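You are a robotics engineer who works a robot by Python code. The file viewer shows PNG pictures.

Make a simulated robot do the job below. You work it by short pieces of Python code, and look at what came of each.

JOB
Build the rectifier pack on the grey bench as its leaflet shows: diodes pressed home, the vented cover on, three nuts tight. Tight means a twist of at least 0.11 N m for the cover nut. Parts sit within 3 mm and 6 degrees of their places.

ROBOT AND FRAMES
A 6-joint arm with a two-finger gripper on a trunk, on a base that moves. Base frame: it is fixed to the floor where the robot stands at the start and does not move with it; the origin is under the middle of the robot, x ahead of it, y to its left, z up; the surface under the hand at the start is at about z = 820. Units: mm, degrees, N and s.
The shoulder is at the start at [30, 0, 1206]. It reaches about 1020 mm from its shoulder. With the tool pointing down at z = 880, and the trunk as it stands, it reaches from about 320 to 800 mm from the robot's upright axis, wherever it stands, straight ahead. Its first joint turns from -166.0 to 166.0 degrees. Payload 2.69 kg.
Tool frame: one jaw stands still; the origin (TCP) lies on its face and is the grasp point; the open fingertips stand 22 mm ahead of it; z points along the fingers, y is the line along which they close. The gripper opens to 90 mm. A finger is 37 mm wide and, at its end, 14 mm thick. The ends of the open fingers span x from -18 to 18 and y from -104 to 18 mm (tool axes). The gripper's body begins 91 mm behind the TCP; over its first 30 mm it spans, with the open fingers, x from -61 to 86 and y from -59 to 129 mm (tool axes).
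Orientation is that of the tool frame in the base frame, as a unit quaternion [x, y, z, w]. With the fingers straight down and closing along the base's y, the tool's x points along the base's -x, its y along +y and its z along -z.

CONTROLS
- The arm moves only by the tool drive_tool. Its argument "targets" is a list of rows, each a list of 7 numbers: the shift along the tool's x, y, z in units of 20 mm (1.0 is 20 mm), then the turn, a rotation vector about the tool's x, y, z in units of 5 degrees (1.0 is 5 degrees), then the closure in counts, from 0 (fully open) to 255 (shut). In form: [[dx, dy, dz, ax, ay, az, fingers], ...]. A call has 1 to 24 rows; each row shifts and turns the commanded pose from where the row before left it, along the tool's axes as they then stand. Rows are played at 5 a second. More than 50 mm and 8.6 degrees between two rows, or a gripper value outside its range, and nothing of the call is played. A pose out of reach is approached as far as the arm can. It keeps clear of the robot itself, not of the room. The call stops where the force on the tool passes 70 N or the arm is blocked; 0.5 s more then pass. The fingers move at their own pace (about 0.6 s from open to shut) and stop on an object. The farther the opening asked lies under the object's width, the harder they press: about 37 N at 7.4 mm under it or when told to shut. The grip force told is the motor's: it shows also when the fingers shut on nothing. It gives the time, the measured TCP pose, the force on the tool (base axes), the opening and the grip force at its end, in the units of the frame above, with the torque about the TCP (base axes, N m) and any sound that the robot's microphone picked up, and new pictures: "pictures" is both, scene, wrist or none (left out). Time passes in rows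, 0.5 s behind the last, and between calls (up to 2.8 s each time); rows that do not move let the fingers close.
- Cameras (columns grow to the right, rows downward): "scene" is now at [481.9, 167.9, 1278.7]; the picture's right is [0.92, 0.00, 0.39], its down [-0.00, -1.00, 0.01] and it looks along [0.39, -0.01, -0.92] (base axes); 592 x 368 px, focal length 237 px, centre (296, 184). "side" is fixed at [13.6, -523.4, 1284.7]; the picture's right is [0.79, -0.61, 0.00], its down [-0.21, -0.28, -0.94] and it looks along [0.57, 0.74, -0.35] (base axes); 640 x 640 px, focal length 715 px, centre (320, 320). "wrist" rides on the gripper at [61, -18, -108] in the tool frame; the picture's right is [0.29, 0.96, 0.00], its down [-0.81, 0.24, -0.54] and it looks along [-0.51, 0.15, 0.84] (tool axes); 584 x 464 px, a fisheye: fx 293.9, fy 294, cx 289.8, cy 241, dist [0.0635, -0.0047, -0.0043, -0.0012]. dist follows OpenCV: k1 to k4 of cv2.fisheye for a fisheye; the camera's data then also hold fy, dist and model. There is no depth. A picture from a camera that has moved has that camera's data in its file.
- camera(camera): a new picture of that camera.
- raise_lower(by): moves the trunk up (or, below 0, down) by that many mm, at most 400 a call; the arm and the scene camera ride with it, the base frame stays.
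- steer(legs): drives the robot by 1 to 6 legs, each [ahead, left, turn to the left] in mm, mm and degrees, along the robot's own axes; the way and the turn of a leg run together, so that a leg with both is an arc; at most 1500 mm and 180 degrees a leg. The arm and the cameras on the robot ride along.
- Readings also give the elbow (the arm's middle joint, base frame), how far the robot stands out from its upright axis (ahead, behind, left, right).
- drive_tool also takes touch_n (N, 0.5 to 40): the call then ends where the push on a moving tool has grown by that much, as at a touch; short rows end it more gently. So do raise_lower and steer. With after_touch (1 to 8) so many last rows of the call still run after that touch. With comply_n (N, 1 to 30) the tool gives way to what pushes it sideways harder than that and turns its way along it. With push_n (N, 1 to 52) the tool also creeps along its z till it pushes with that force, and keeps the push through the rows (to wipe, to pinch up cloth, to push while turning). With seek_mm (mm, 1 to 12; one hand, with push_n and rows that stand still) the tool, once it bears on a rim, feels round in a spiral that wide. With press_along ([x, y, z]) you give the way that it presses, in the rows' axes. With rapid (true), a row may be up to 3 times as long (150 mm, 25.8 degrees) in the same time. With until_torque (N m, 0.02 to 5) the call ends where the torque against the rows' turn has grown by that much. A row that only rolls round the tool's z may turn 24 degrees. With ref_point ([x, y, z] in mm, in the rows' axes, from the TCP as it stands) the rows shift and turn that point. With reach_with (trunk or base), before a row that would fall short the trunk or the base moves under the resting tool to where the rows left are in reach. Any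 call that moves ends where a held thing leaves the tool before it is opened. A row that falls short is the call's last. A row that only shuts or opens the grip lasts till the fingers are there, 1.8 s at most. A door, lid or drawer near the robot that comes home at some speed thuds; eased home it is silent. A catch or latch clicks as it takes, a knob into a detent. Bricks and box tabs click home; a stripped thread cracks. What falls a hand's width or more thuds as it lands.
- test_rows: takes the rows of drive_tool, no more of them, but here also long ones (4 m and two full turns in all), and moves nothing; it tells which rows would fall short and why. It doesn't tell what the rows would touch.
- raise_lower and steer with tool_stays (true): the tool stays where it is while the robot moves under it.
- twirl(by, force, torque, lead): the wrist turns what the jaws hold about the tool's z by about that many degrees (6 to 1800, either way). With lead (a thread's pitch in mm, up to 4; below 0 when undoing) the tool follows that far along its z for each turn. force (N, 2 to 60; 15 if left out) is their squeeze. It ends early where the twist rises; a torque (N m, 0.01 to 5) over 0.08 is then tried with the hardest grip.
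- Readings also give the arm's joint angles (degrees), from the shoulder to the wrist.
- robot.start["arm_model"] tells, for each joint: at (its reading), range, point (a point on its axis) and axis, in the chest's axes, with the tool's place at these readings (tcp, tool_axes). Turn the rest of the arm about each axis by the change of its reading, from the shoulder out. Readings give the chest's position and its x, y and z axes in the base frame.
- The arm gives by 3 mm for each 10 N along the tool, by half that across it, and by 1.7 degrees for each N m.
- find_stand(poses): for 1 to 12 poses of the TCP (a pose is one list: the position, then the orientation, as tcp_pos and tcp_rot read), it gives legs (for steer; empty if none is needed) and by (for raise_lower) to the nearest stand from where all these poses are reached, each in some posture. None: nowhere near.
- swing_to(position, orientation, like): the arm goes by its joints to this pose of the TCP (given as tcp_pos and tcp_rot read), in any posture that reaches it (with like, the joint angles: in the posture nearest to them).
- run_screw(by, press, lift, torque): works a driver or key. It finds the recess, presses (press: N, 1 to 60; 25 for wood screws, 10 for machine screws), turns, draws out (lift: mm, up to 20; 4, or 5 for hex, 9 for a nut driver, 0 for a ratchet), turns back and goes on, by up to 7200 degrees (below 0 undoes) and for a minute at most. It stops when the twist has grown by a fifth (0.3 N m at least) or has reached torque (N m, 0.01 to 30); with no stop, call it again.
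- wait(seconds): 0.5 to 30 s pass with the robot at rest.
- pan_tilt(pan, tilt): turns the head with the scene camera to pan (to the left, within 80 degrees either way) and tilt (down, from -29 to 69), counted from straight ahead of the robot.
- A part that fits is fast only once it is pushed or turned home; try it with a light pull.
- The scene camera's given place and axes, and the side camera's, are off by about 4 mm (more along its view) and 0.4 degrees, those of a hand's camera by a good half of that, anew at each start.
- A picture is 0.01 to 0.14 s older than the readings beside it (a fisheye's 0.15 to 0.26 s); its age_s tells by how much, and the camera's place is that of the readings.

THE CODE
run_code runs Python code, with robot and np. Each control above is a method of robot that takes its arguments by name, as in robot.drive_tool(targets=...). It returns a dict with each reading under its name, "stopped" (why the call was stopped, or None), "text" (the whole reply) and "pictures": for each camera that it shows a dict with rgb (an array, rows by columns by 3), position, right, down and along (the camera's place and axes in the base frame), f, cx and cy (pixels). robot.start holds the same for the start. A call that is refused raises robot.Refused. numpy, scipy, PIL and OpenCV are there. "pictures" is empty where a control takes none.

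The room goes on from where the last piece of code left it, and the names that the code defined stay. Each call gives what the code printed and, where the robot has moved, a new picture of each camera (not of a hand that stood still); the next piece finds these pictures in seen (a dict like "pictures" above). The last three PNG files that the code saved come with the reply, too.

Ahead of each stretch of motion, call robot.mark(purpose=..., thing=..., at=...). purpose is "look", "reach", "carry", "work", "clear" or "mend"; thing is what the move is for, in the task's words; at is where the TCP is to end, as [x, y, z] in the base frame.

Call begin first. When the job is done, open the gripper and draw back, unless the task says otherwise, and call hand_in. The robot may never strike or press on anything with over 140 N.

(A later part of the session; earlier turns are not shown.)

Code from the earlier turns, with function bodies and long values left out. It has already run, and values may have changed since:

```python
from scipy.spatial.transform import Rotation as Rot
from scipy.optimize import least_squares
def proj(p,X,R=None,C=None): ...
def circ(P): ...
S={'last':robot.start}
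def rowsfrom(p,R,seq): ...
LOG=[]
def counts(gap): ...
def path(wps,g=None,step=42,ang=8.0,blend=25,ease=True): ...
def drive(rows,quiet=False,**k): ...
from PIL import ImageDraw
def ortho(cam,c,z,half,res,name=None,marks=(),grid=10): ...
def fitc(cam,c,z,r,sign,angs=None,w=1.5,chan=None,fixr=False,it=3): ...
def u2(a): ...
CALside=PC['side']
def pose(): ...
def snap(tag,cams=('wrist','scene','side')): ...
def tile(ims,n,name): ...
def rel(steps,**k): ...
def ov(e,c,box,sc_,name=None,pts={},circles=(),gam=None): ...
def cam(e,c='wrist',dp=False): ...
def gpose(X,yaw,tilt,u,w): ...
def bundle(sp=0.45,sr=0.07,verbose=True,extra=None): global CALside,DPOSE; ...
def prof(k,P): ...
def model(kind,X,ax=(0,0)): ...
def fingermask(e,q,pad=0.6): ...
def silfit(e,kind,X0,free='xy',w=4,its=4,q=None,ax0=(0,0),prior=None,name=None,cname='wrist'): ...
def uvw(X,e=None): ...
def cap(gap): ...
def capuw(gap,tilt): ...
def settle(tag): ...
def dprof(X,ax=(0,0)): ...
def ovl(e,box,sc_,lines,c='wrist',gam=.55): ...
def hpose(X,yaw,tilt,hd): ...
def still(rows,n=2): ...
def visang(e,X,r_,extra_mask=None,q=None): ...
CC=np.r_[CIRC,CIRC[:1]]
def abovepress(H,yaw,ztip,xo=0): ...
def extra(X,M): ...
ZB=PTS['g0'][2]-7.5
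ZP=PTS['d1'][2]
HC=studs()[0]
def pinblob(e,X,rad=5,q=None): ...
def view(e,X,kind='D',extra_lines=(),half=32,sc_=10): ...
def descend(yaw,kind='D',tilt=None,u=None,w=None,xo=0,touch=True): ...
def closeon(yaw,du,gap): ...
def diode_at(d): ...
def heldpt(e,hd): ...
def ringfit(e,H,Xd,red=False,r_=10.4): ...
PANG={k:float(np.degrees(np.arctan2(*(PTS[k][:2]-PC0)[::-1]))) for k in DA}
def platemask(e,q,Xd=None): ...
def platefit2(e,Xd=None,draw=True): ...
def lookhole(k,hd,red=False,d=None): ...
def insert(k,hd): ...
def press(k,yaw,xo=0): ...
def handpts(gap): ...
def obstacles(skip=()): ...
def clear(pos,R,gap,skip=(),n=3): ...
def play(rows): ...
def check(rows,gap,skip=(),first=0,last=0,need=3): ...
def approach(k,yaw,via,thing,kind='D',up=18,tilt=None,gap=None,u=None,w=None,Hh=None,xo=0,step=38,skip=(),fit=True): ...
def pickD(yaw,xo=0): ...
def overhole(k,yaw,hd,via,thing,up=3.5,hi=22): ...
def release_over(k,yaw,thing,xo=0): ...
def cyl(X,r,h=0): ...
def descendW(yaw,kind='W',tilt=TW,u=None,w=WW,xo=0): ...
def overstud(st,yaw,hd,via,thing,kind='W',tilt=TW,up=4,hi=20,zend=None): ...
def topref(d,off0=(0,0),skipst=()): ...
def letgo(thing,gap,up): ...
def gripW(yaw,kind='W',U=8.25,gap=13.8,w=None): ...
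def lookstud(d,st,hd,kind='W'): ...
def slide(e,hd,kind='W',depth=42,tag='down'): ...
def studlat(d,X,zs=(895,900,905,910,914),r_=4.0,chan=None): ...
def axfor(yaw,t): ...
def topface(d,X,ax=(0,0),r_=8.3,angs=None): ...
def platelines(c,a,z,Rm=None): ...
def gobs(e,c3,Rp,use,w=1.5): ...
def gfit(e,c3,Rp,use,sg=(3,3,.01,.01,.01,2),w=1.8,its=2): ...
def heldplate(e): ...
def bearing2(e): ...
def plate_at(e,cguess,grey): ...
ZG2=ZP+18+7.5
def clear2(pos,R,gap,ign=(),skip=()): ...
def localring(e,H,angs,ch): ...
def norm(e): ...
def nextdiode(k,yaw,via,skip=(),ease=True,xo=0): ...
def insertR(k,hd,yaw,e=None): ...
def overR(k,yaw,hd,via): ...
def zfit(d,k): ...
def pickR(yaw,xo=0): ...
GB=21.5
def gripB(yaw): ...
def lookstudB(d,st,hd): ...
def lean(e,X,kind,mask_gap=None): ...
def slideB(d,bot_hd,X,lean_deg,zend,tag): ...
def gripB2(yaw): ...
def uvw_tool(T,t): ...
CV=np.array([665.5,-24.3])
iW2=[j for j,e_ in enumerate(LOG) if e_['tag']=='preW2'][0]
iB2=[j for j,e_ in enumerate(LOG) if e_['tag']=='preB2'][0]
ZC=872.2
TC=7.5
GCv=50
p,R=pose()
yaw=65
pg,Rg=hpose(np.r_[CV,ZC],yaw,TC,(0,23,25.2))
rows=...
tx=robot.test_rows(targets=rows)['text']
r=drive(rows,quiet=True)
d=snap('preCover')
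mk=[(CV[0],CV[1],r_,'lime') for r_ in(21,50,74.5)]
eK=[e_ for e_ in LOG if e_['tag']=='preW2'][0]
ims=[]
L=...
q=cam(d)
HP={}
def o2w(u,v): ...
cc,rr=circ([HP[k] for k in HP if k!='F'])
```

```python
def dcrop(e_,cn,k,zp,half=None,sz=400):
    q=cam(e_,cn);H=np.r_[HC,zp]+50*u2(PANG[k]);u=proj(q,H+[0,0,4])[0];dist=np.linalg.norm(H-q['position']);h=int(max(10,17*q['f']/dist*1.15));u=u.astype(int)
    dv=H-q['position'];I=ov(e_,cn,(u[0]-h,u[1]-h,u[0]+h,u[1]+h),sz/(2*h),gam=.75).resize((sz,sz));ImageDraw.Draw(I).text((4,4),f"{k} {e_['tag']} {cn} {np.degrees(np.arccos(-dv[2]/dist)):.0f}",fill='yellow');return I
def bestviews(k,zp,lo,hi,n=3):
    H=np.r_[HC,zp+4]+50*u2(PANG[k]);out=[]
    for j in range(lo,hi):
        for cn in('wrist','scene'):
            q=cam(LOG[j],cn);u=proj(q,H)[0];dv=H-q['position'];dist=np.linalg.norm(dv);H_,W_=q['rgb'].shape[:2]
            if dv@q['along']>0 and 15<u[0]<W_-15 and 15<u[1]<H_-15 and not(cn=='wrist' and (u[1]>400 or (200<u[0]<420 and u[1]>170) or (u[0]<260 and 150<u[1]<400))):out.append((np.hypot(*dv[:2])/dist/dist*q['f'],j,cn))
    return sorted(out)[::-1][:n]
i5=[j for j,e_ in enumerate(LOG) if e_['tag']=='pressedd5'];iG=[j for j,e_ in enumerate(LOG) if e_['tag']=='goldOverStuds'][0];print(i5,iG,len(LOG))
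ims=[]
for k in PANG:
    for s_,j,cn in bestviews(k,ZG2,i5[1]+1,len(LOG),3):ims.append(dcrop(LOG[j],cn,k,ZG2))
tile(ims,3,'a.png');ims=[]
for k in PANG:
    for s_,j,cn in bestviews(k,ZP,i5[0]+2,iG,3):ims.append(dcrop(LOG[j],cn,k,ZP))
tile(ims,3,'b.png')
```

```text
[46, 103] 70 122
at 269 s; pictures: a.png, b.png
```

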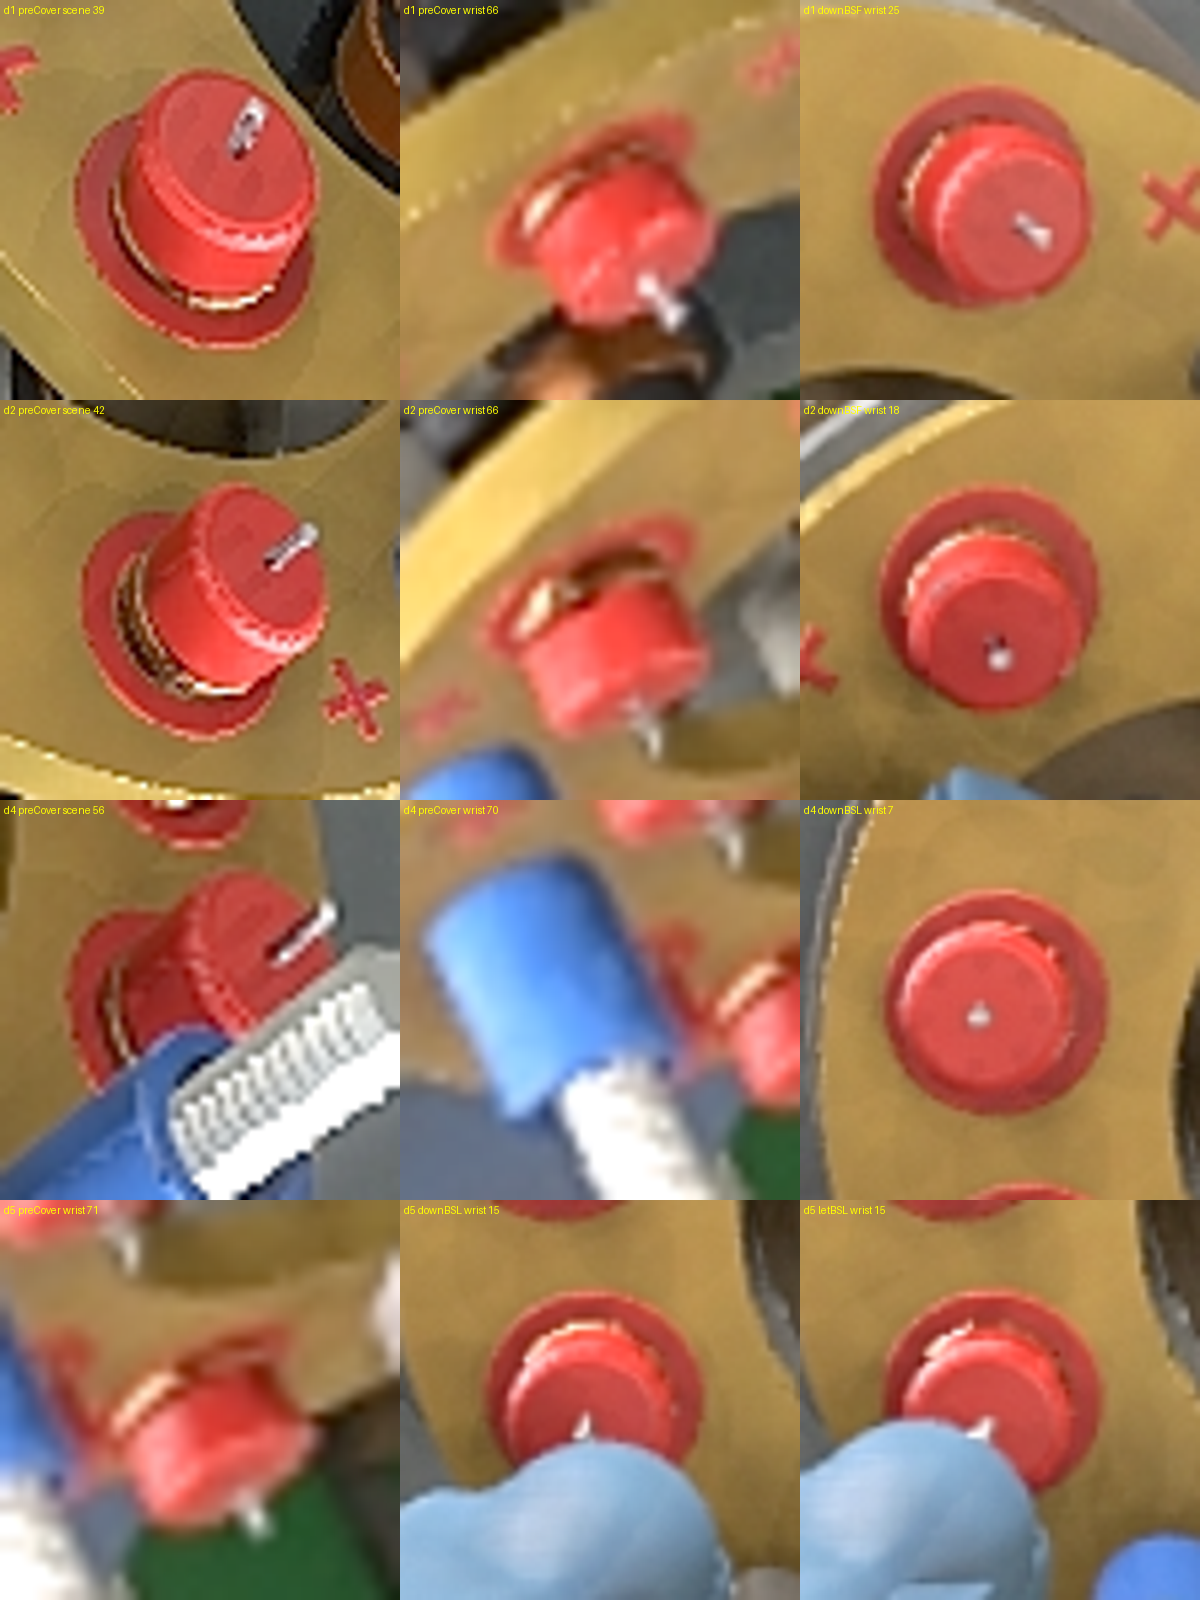

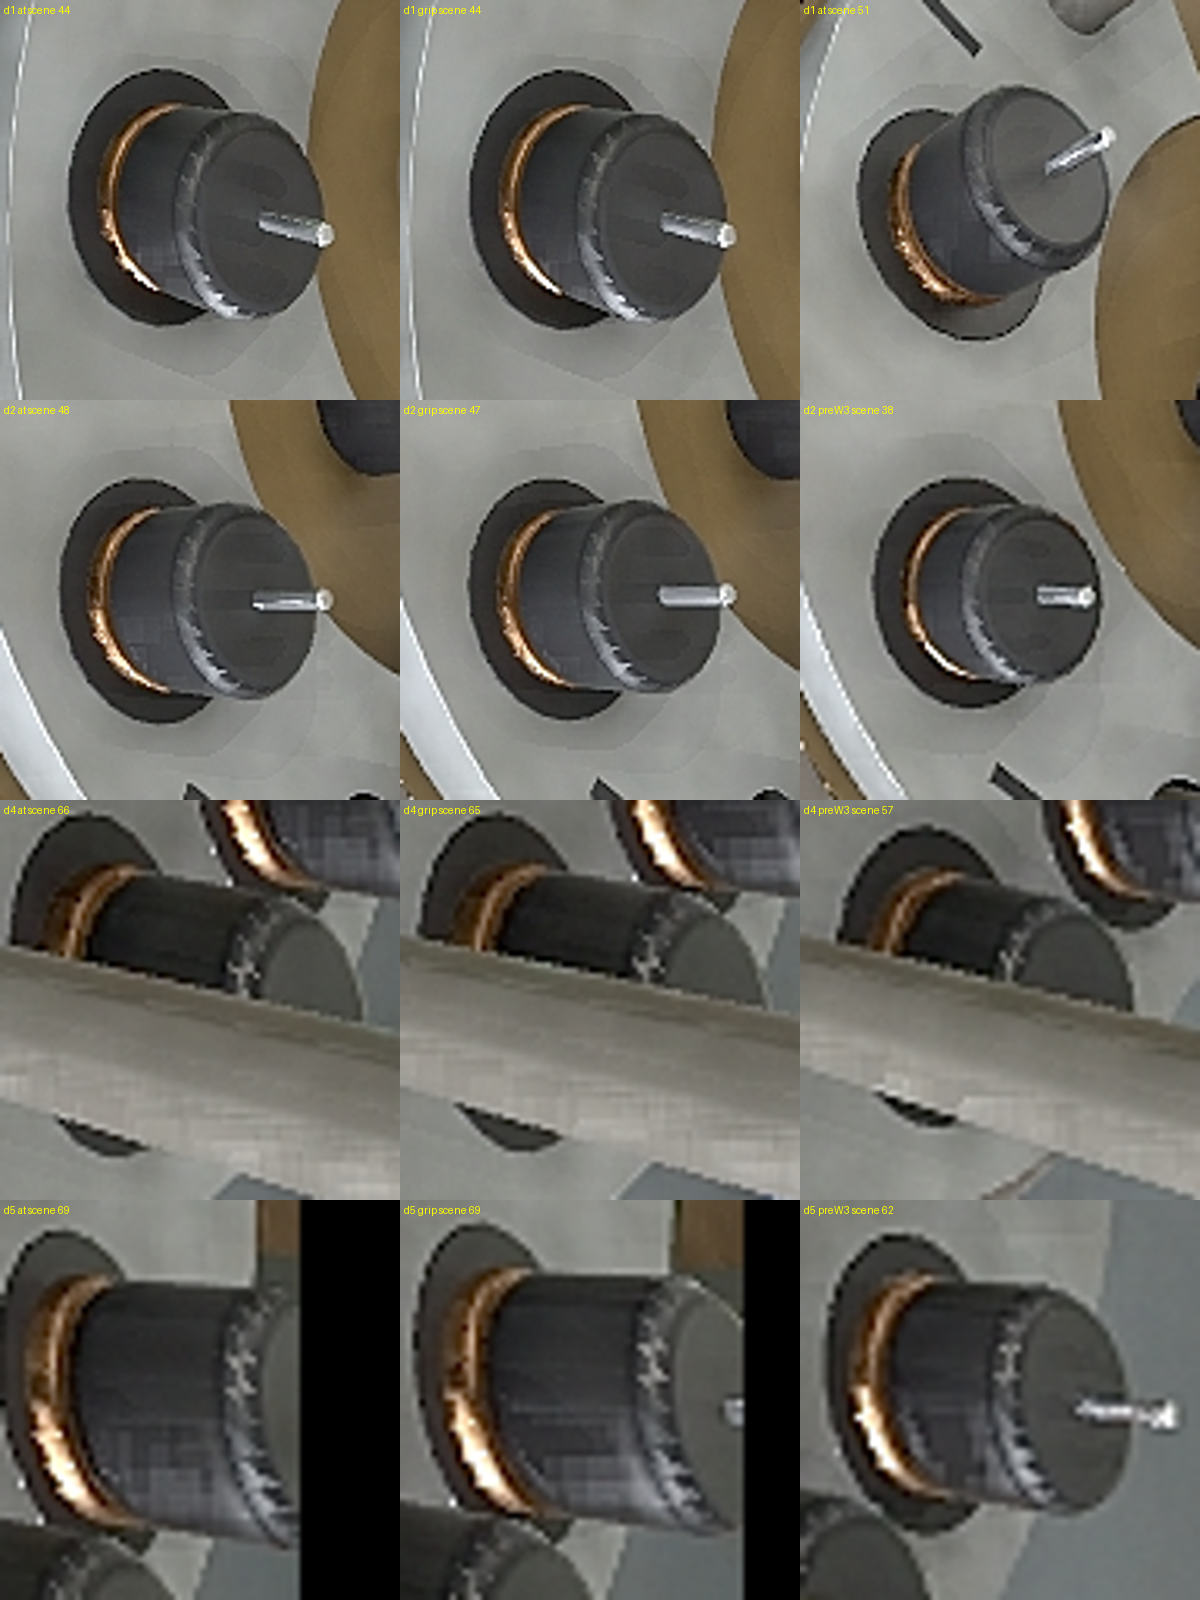

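```python
cc0=cc.copy();HP0=dict(HP);dPC=d
p,R=pose();yaw=65;H=np.r_[HC+[-0.4,-0.4],ZG2]+50*u2(PANG['d2'])
pg,Rg=abovepress(H,yaw,ZG2+19.5,0);g=S['g']
rows=still(path([(p+[-8,8,45],R),(np.array([560,115,985.]),Rg),(pg+[0,0,22],Rg),(pg,Rg)],g,step=38,blend=22));check(rows,GCv)
robot.mark(purpose='mend',thing='red diode',at=[float(x) for x in pg-[0,0,6]])
r=drive(rows,quiet=True);d=snap('overPress2')
H=platefit2(d,np.r_[H[:2],H[2]+10])['d2'];S['H']=H;print('hole in hand frame',uvw(H),r['stopped'],r['contact_force'])
u=proj(CALside,H+[0,0,8])[0].astype(int)
tile([view(d,H+[0,0,10.3],extra_lines=[H+10.4*CC],half=36,sc_=9),ov(d,'side',(u[0]-27,u[1]-30,u[0]+27,u[1]+24),12,gam=.7)],2,'a.png')
```

```text
rows 10 least clearance (7.9, 'slSF', 7) every row is in reach
plate [-1.15  0.69] yaw -0.06 {'d1': 43, 'd2': 18, 'd4': 0, 'd5': 0} res 0.06
hole in hand frame [-0.36 -4.44 45.04] None [0.0, -0.6, 0.3]
at 271 s; pictures: scene, wrist, side, a.png
```

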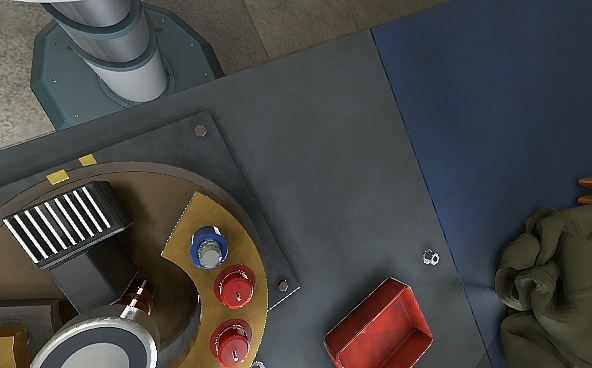

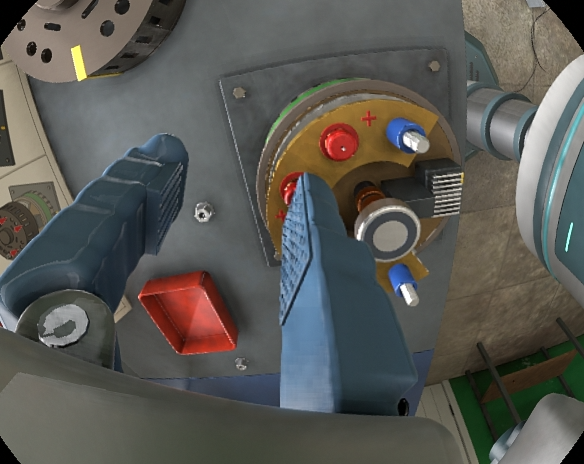

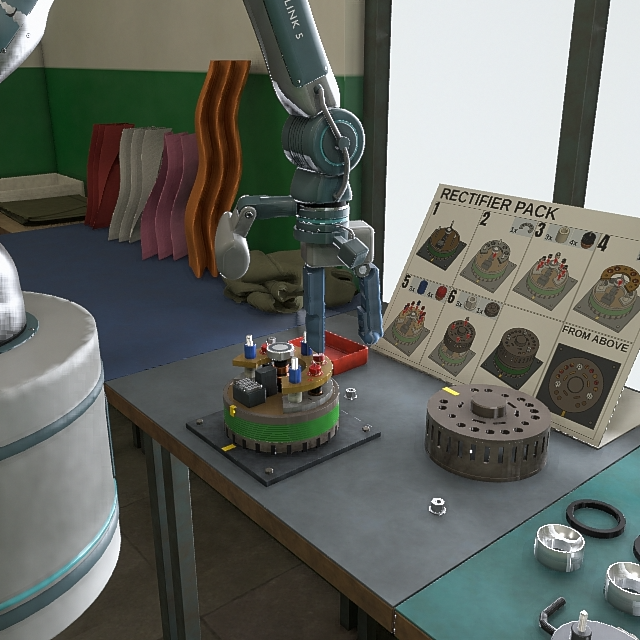

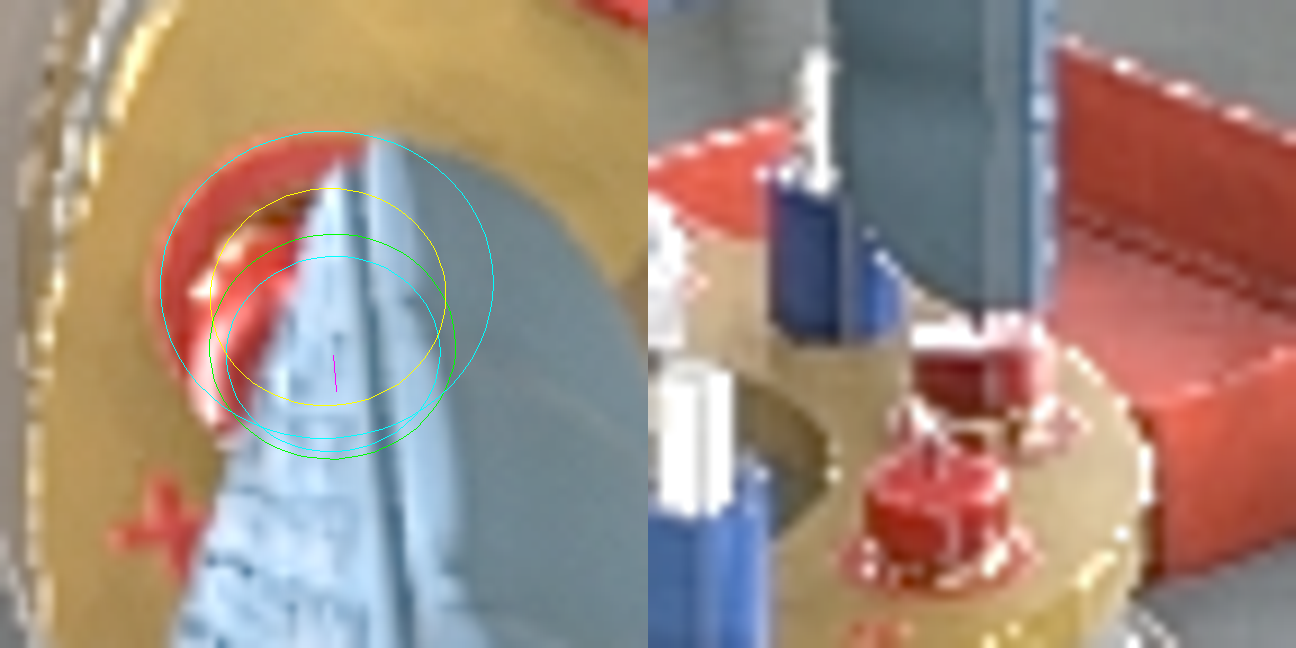

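```python
r=rel([(0,0,-1.5,g)]*16,touch_n=30,quiet=True);d=snap('pressed2')
print([l for l in r['text'].split('\n') if 'heard' in l],r['stopped'] and r['stopped'][:18],r['contact_force'],'TCP over plate',pose()[0][2]-H[2])
eo=[e_ for e_ in LOG if e_['tag']=='pressedd2'][-1]
tile([ov(e_,'side',(225,325,345,415),5.3,gam=.7) for e_ in(eo,d)]+[ov(e_,'side',(298,340,338,370),15.9,gam=.7) for e_ in(eo,d)],2,'a.png')
```

```text
[] stopped in row 15: [-0.1, -2.9, 6.2] TCP over plate 36.67394890686012
at 275 s; pictures: scene, wrist, side, a.png
```

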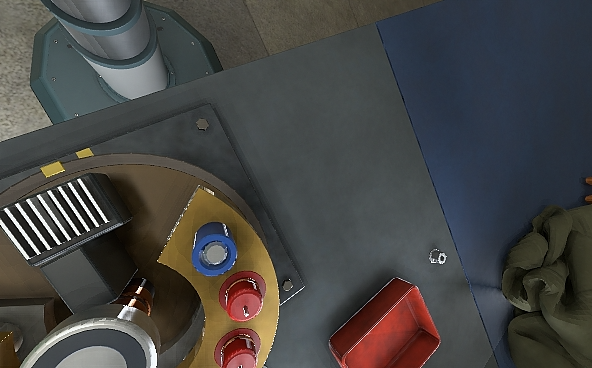

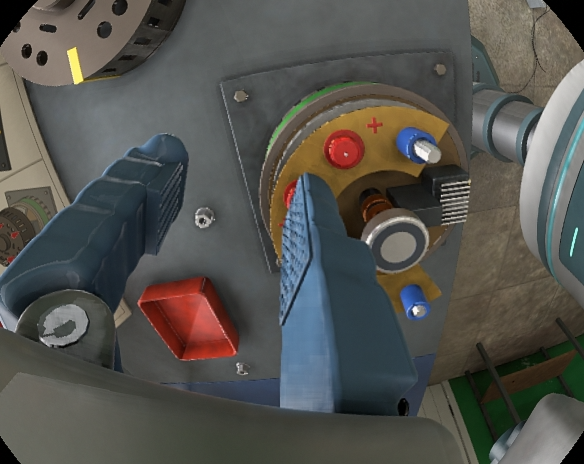

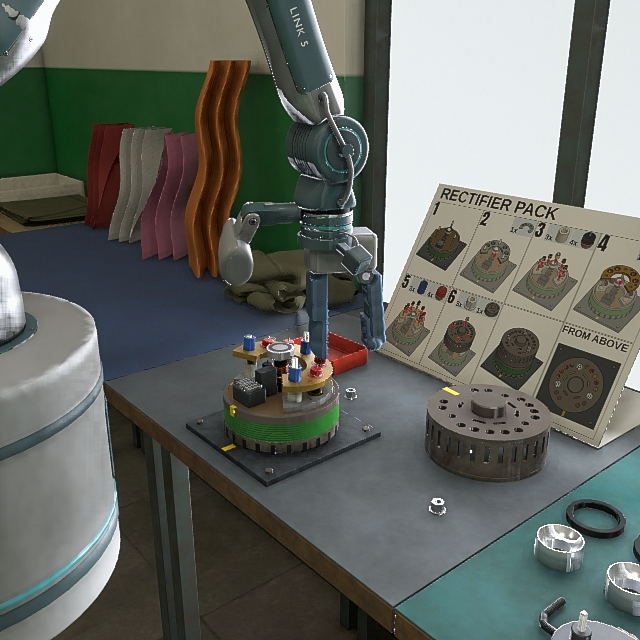

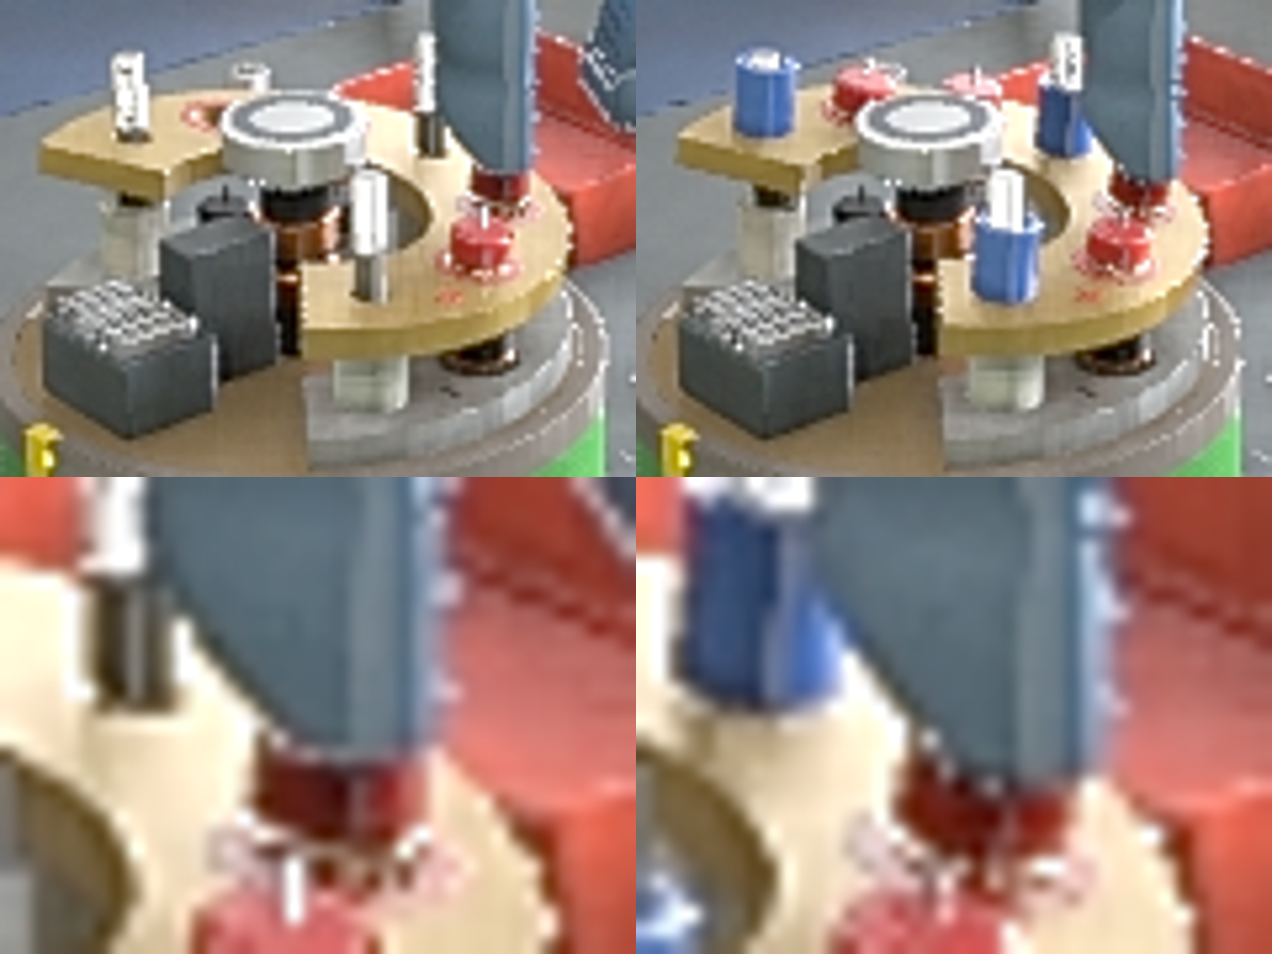

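```python
CV=np.array([665.8,-24.1]);p,R=pose();yaw=65
pg,Rg=hpose(np.r_[CV,ZC],yaw,TC,(0,23.3,25.2));g=S['g']
pre=rowsfrom(p,R,[(p+[0,0,z],R,g) for z in(1.5,3.2,6)]);p1=p+[0,0,6]
real=pose;pose=lambda:(p1,R)
try:rows=path([(p1+[1,-1,26],R),(np.array([615,30,975.]),Rg),(pg+[0,0,50],Rg),(pg+[0,0,20],Rg)],g,step=38,blend=24)
finally:pose=real
rows=still(pre+rows);check(rows,GCv,first=3)
robot.mark(purpose='reach',thing='vented cover',at=[float(x) for x in pg])
r=drive(rows,quiet=True);print(r['stopped'],r['finger_gap']);d=snap('preCover2')
tile([dcrop(d,'scene','d1',ZG2),dcrop(d,'scene','d2',ZG2),dcrop(dPC,'scene','d2',ZG2)],3,'a.png');ov(d,'side',(215,310,365,450),6,'b.png',gam=.8)
def coverpts(e,c0,a0,z,keys,w=1.5,pr=False):
    q=cam(e);out={}
    for k in keys:
        X=np.array(c0[:2])+Rot.from_euler('z',a0,degrees=True).apply([*CP[k],0])[:2];f=fitc(q,X,z,CR[k],1,np.arange(0,360,8),w=w);out[k]=f[0]
        if pr:print(k,f[0]-X,round(f[1],2),round(f[2],2))
    return out
CP={k:HP0[k]-cc0 for k in HP0};CR={k:4.85 if k=='F' else 5.6 for k in CP}
def coverfit(e,c0,a0,z,keys=None,w=2.0,pr=False):
    keys=keys or list(CP);v=np.r_[c0[:2],a0]
    for it in range(2):
        P_=coverpts(e,v,v[2],z,keys,w if it==0 else 1.2,pr and it==1)
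        o=least_squares(lambda x:np.concatenate([x[:2]+Rot.from_euler('z',x[2],degrees=True).apply([*CP[k],0])[:2]-P_[k] for k in keys]),v,loss='cauchy',f_scale=.2);v=o.x
    print('cover',v,'res',round(float(np.median(np.abs(o.fun))),2));return v
v=coverfit(d,CV,0,ZC,pr=True);print(uvw(np.r_[v[:2],ZC],d),uvw(np.r_[v[:2],ZC]))
```

```text
rows 13 least clearance (8.8, 'knob', 10) every row is in reach
None 50.2
v1 [-0.06 -0.39] 5.6 0.1
v2 [-0.09 -0.28] 5.62 0.1
v6 [-0.06 -0.02] 5.61 0.05
v7 [-0.07  0.05] 5.58 0.1
F [-0.01  0.03] 4.88 0.05
v8 [0.06 0.04] 5.58 0.1
v9 [0.23 0.07] 5.48 0.06
v10 [ 0.3  -0.08] 5.32 0.12
v11 [-0.15  0.57] 5.56 0.1
v12 [ 0.35 -0.02] 5.6 0.09
cover [665.23 -23.92   0.08] res 0.07
[ 0.17 23.57 43.73] [ 0.17 23.57 43.73]
at 278 s; pictures: scene, wrist, side, a.png, b.png
```

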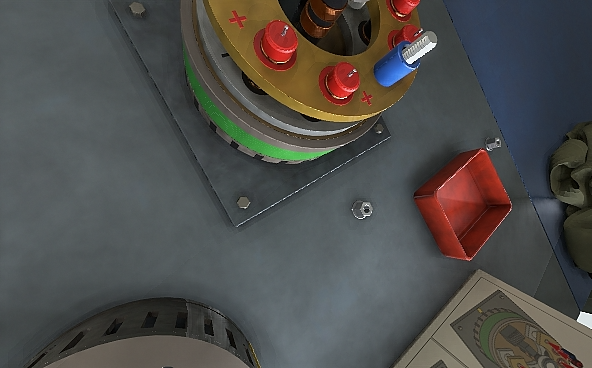

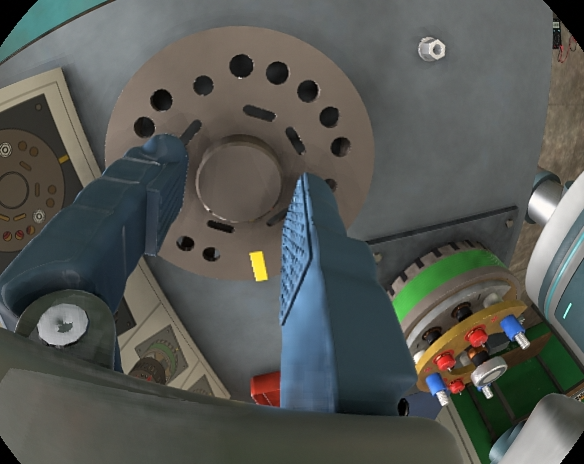

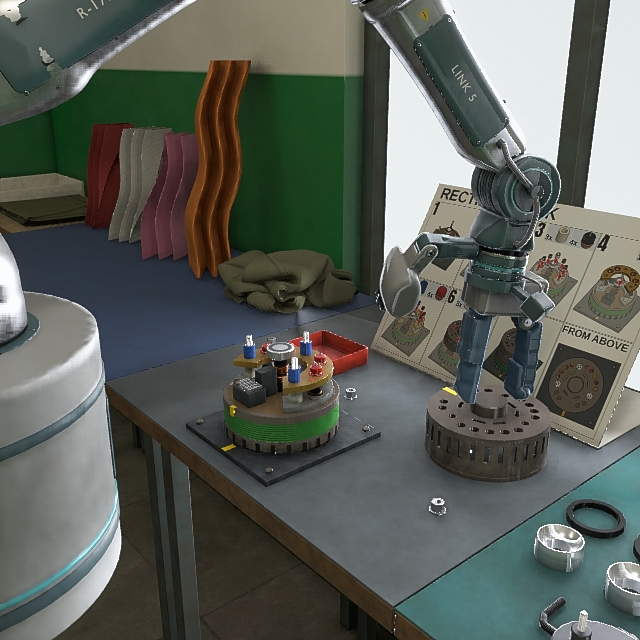

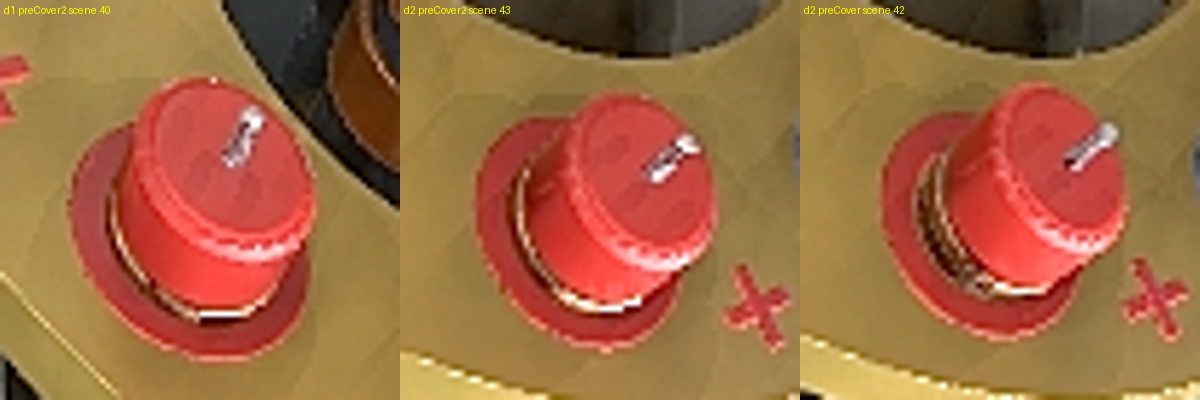

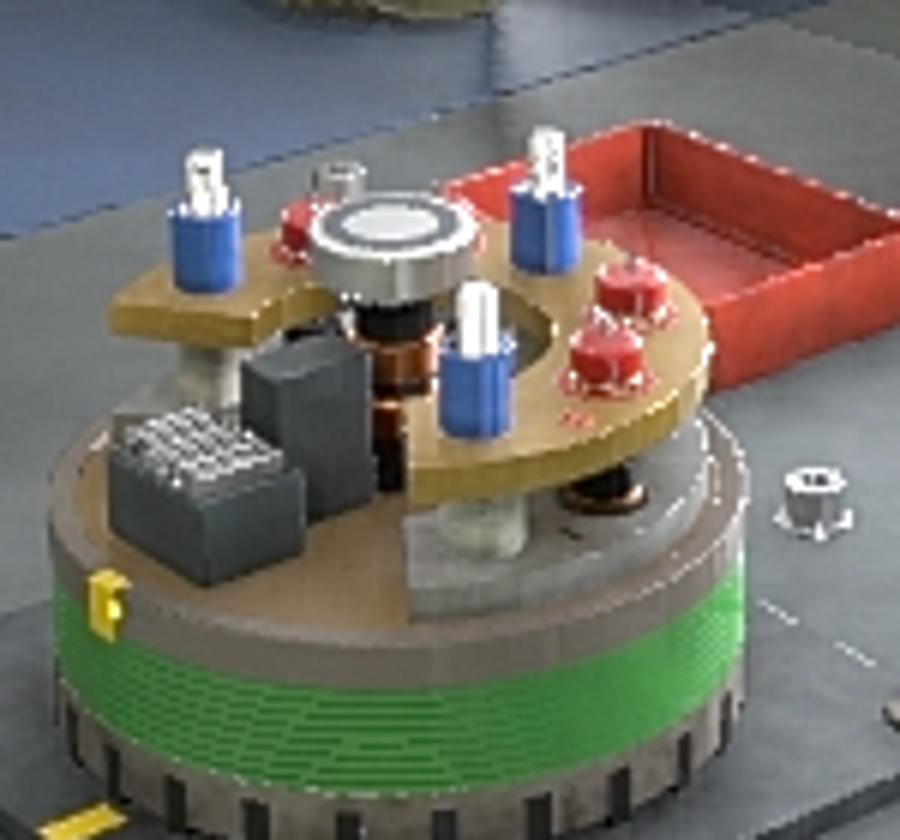

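```python
p,R=pose();out=u2(yaw-90);g=S['g'];z0=p[2]
r=rel([(*(1.2*out[:2]),-6,g),(0,0,-5,g),(0,0,-3,g)]+[(0,0,-1.5,g)]*6,touch_n=4,quiet=True);print(r['stopped'] and r['stopped'][:18],r['contact_force'],r['wrist_torque'],z0-pose()[0][2])
d=snap('atCover');v=coverfit(d,v,v[2],ZC,keys=['v1','v2','v6','v7','F','v8','v9','v10','v11']);print(uvw(np.r_[v[:2],ZC],d))
ovl(d,(130,90,370,290),5,[cyl(np.r_[v[:2],ZC],21.2),cyl(np.r_[v[:2],884],21.2)],gam=.8).save('a.png');ov(d,'side',(440,360,550,440),10,'b.png',gam=.7)
```

```text
stopped in row 7:  [0.0, 1.1, 1.0] [-0.02, -0.09, 0.04] 15.334465925487507
cover [665.23 -24.43  -0.  ] res 0.08
[-0.27 22.09 28.11]
at 279 s; pictures: scene, wrist, side, a.png, b.png
```

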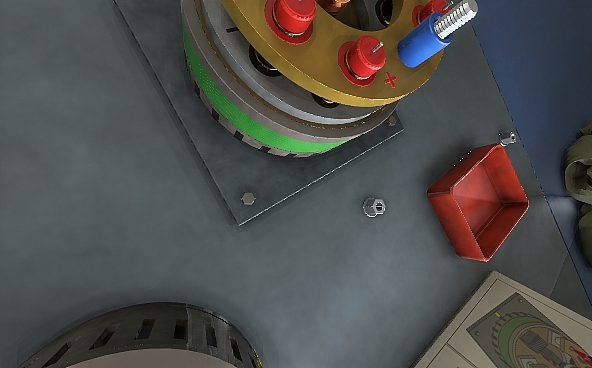

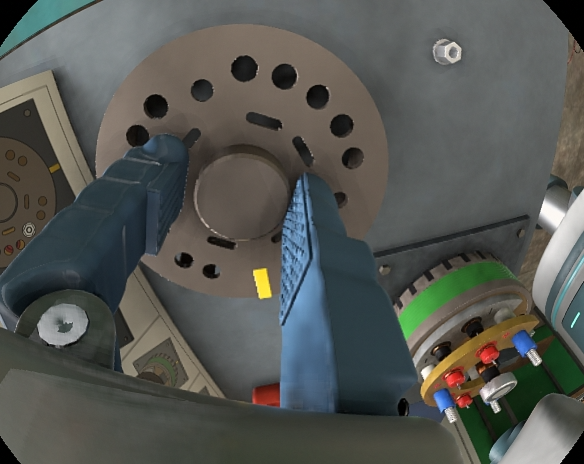

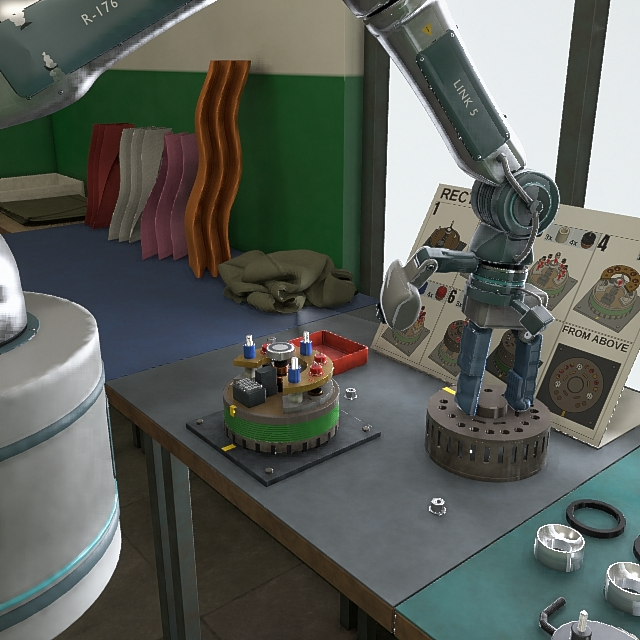

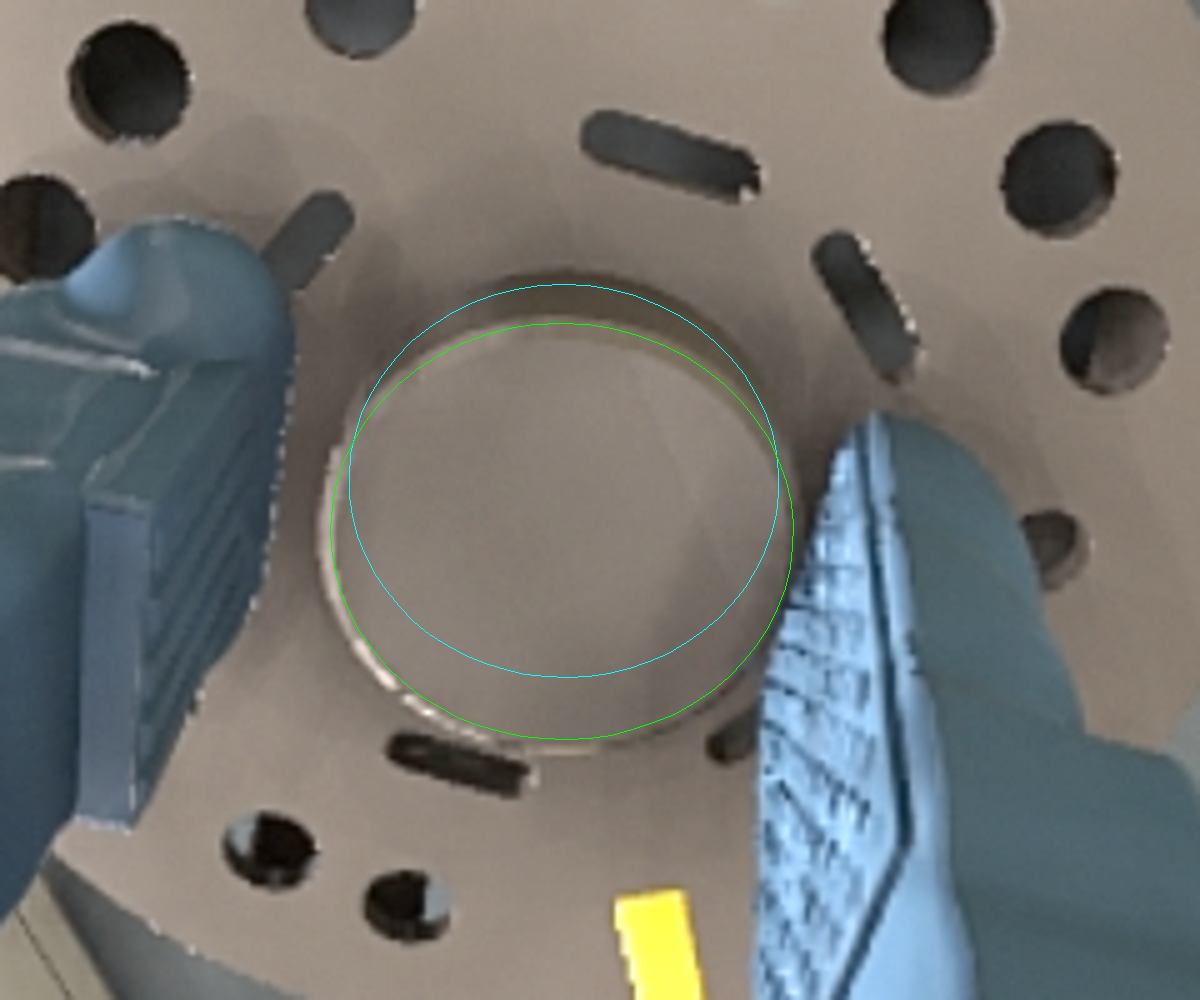

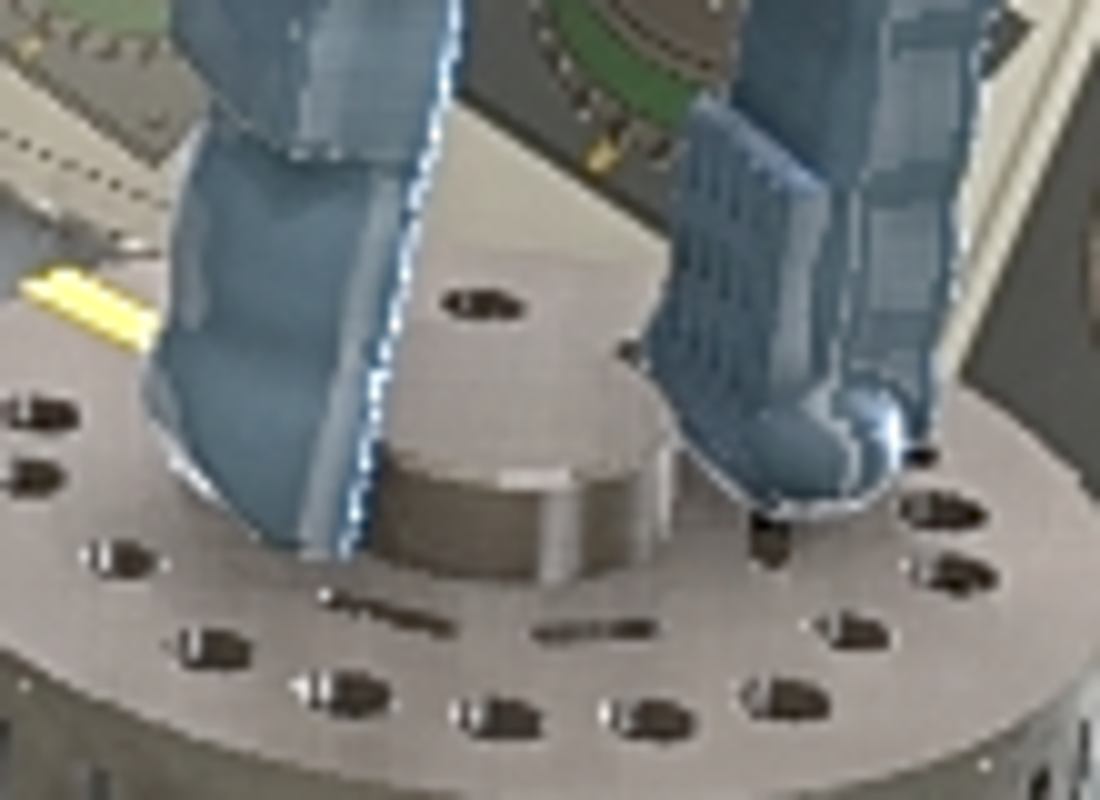

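```python
g=counts(39.5)
r=rel([(*(0.8*out[:2]),-1.0,S['g']),(0,0,-0.7,counts(44)),(0,0,0,counts(44)),(0,0,0,g),(0,0,0,g),(0,0,0,g)],quiet=True);print(r['stopped'],r['finger_gap'],r['grasp_force'],r['contact_force'],r['wrist_torque'])
d=snap('gripCover');KS=['v1','v2','v7','F','v8','v9','v10','v11'];v=coverfit(d,v,v[2],ZC,keys=KS,pr=True);print(uvw(np.r_[v[:2],ZC],d))
ovl(d,(130,90,370,290),5,[cyl(np.r_[v[:2],ZC],22.2),cyl(np.r_[v[:2],884],22.2)],gam=.8).save('a.png');ov(d,'side',(440,360,550,440),10,'b.png',gam=.7)
```

```text
None 43.9 24.3 [0.6, -0.9, 4.5] [0.12, 0.14, 0.04]
v1 [ 0.01 -0.22] 5.53 0.11
v2 [-0.08 -0.05] 5.6 0.11
v7 [0.   0.04] 5.63 0.05
F [0.03 0.06] 4.86 0.1
v8 [ 0.11 -0.03] 5.53 0.05
v9 [0.11 0.02] 5.55 0.07
v10 [-0.06  0.02] 5.63 0.08
v11 [-0.24  0.49] 5.65 0.05
cover [665.02 -24.21  -0.04] res 0.05
[-0.63 21.28 27.7 ]
at 281 s; pictures: scene, wrist, side, a.png, b.png
```

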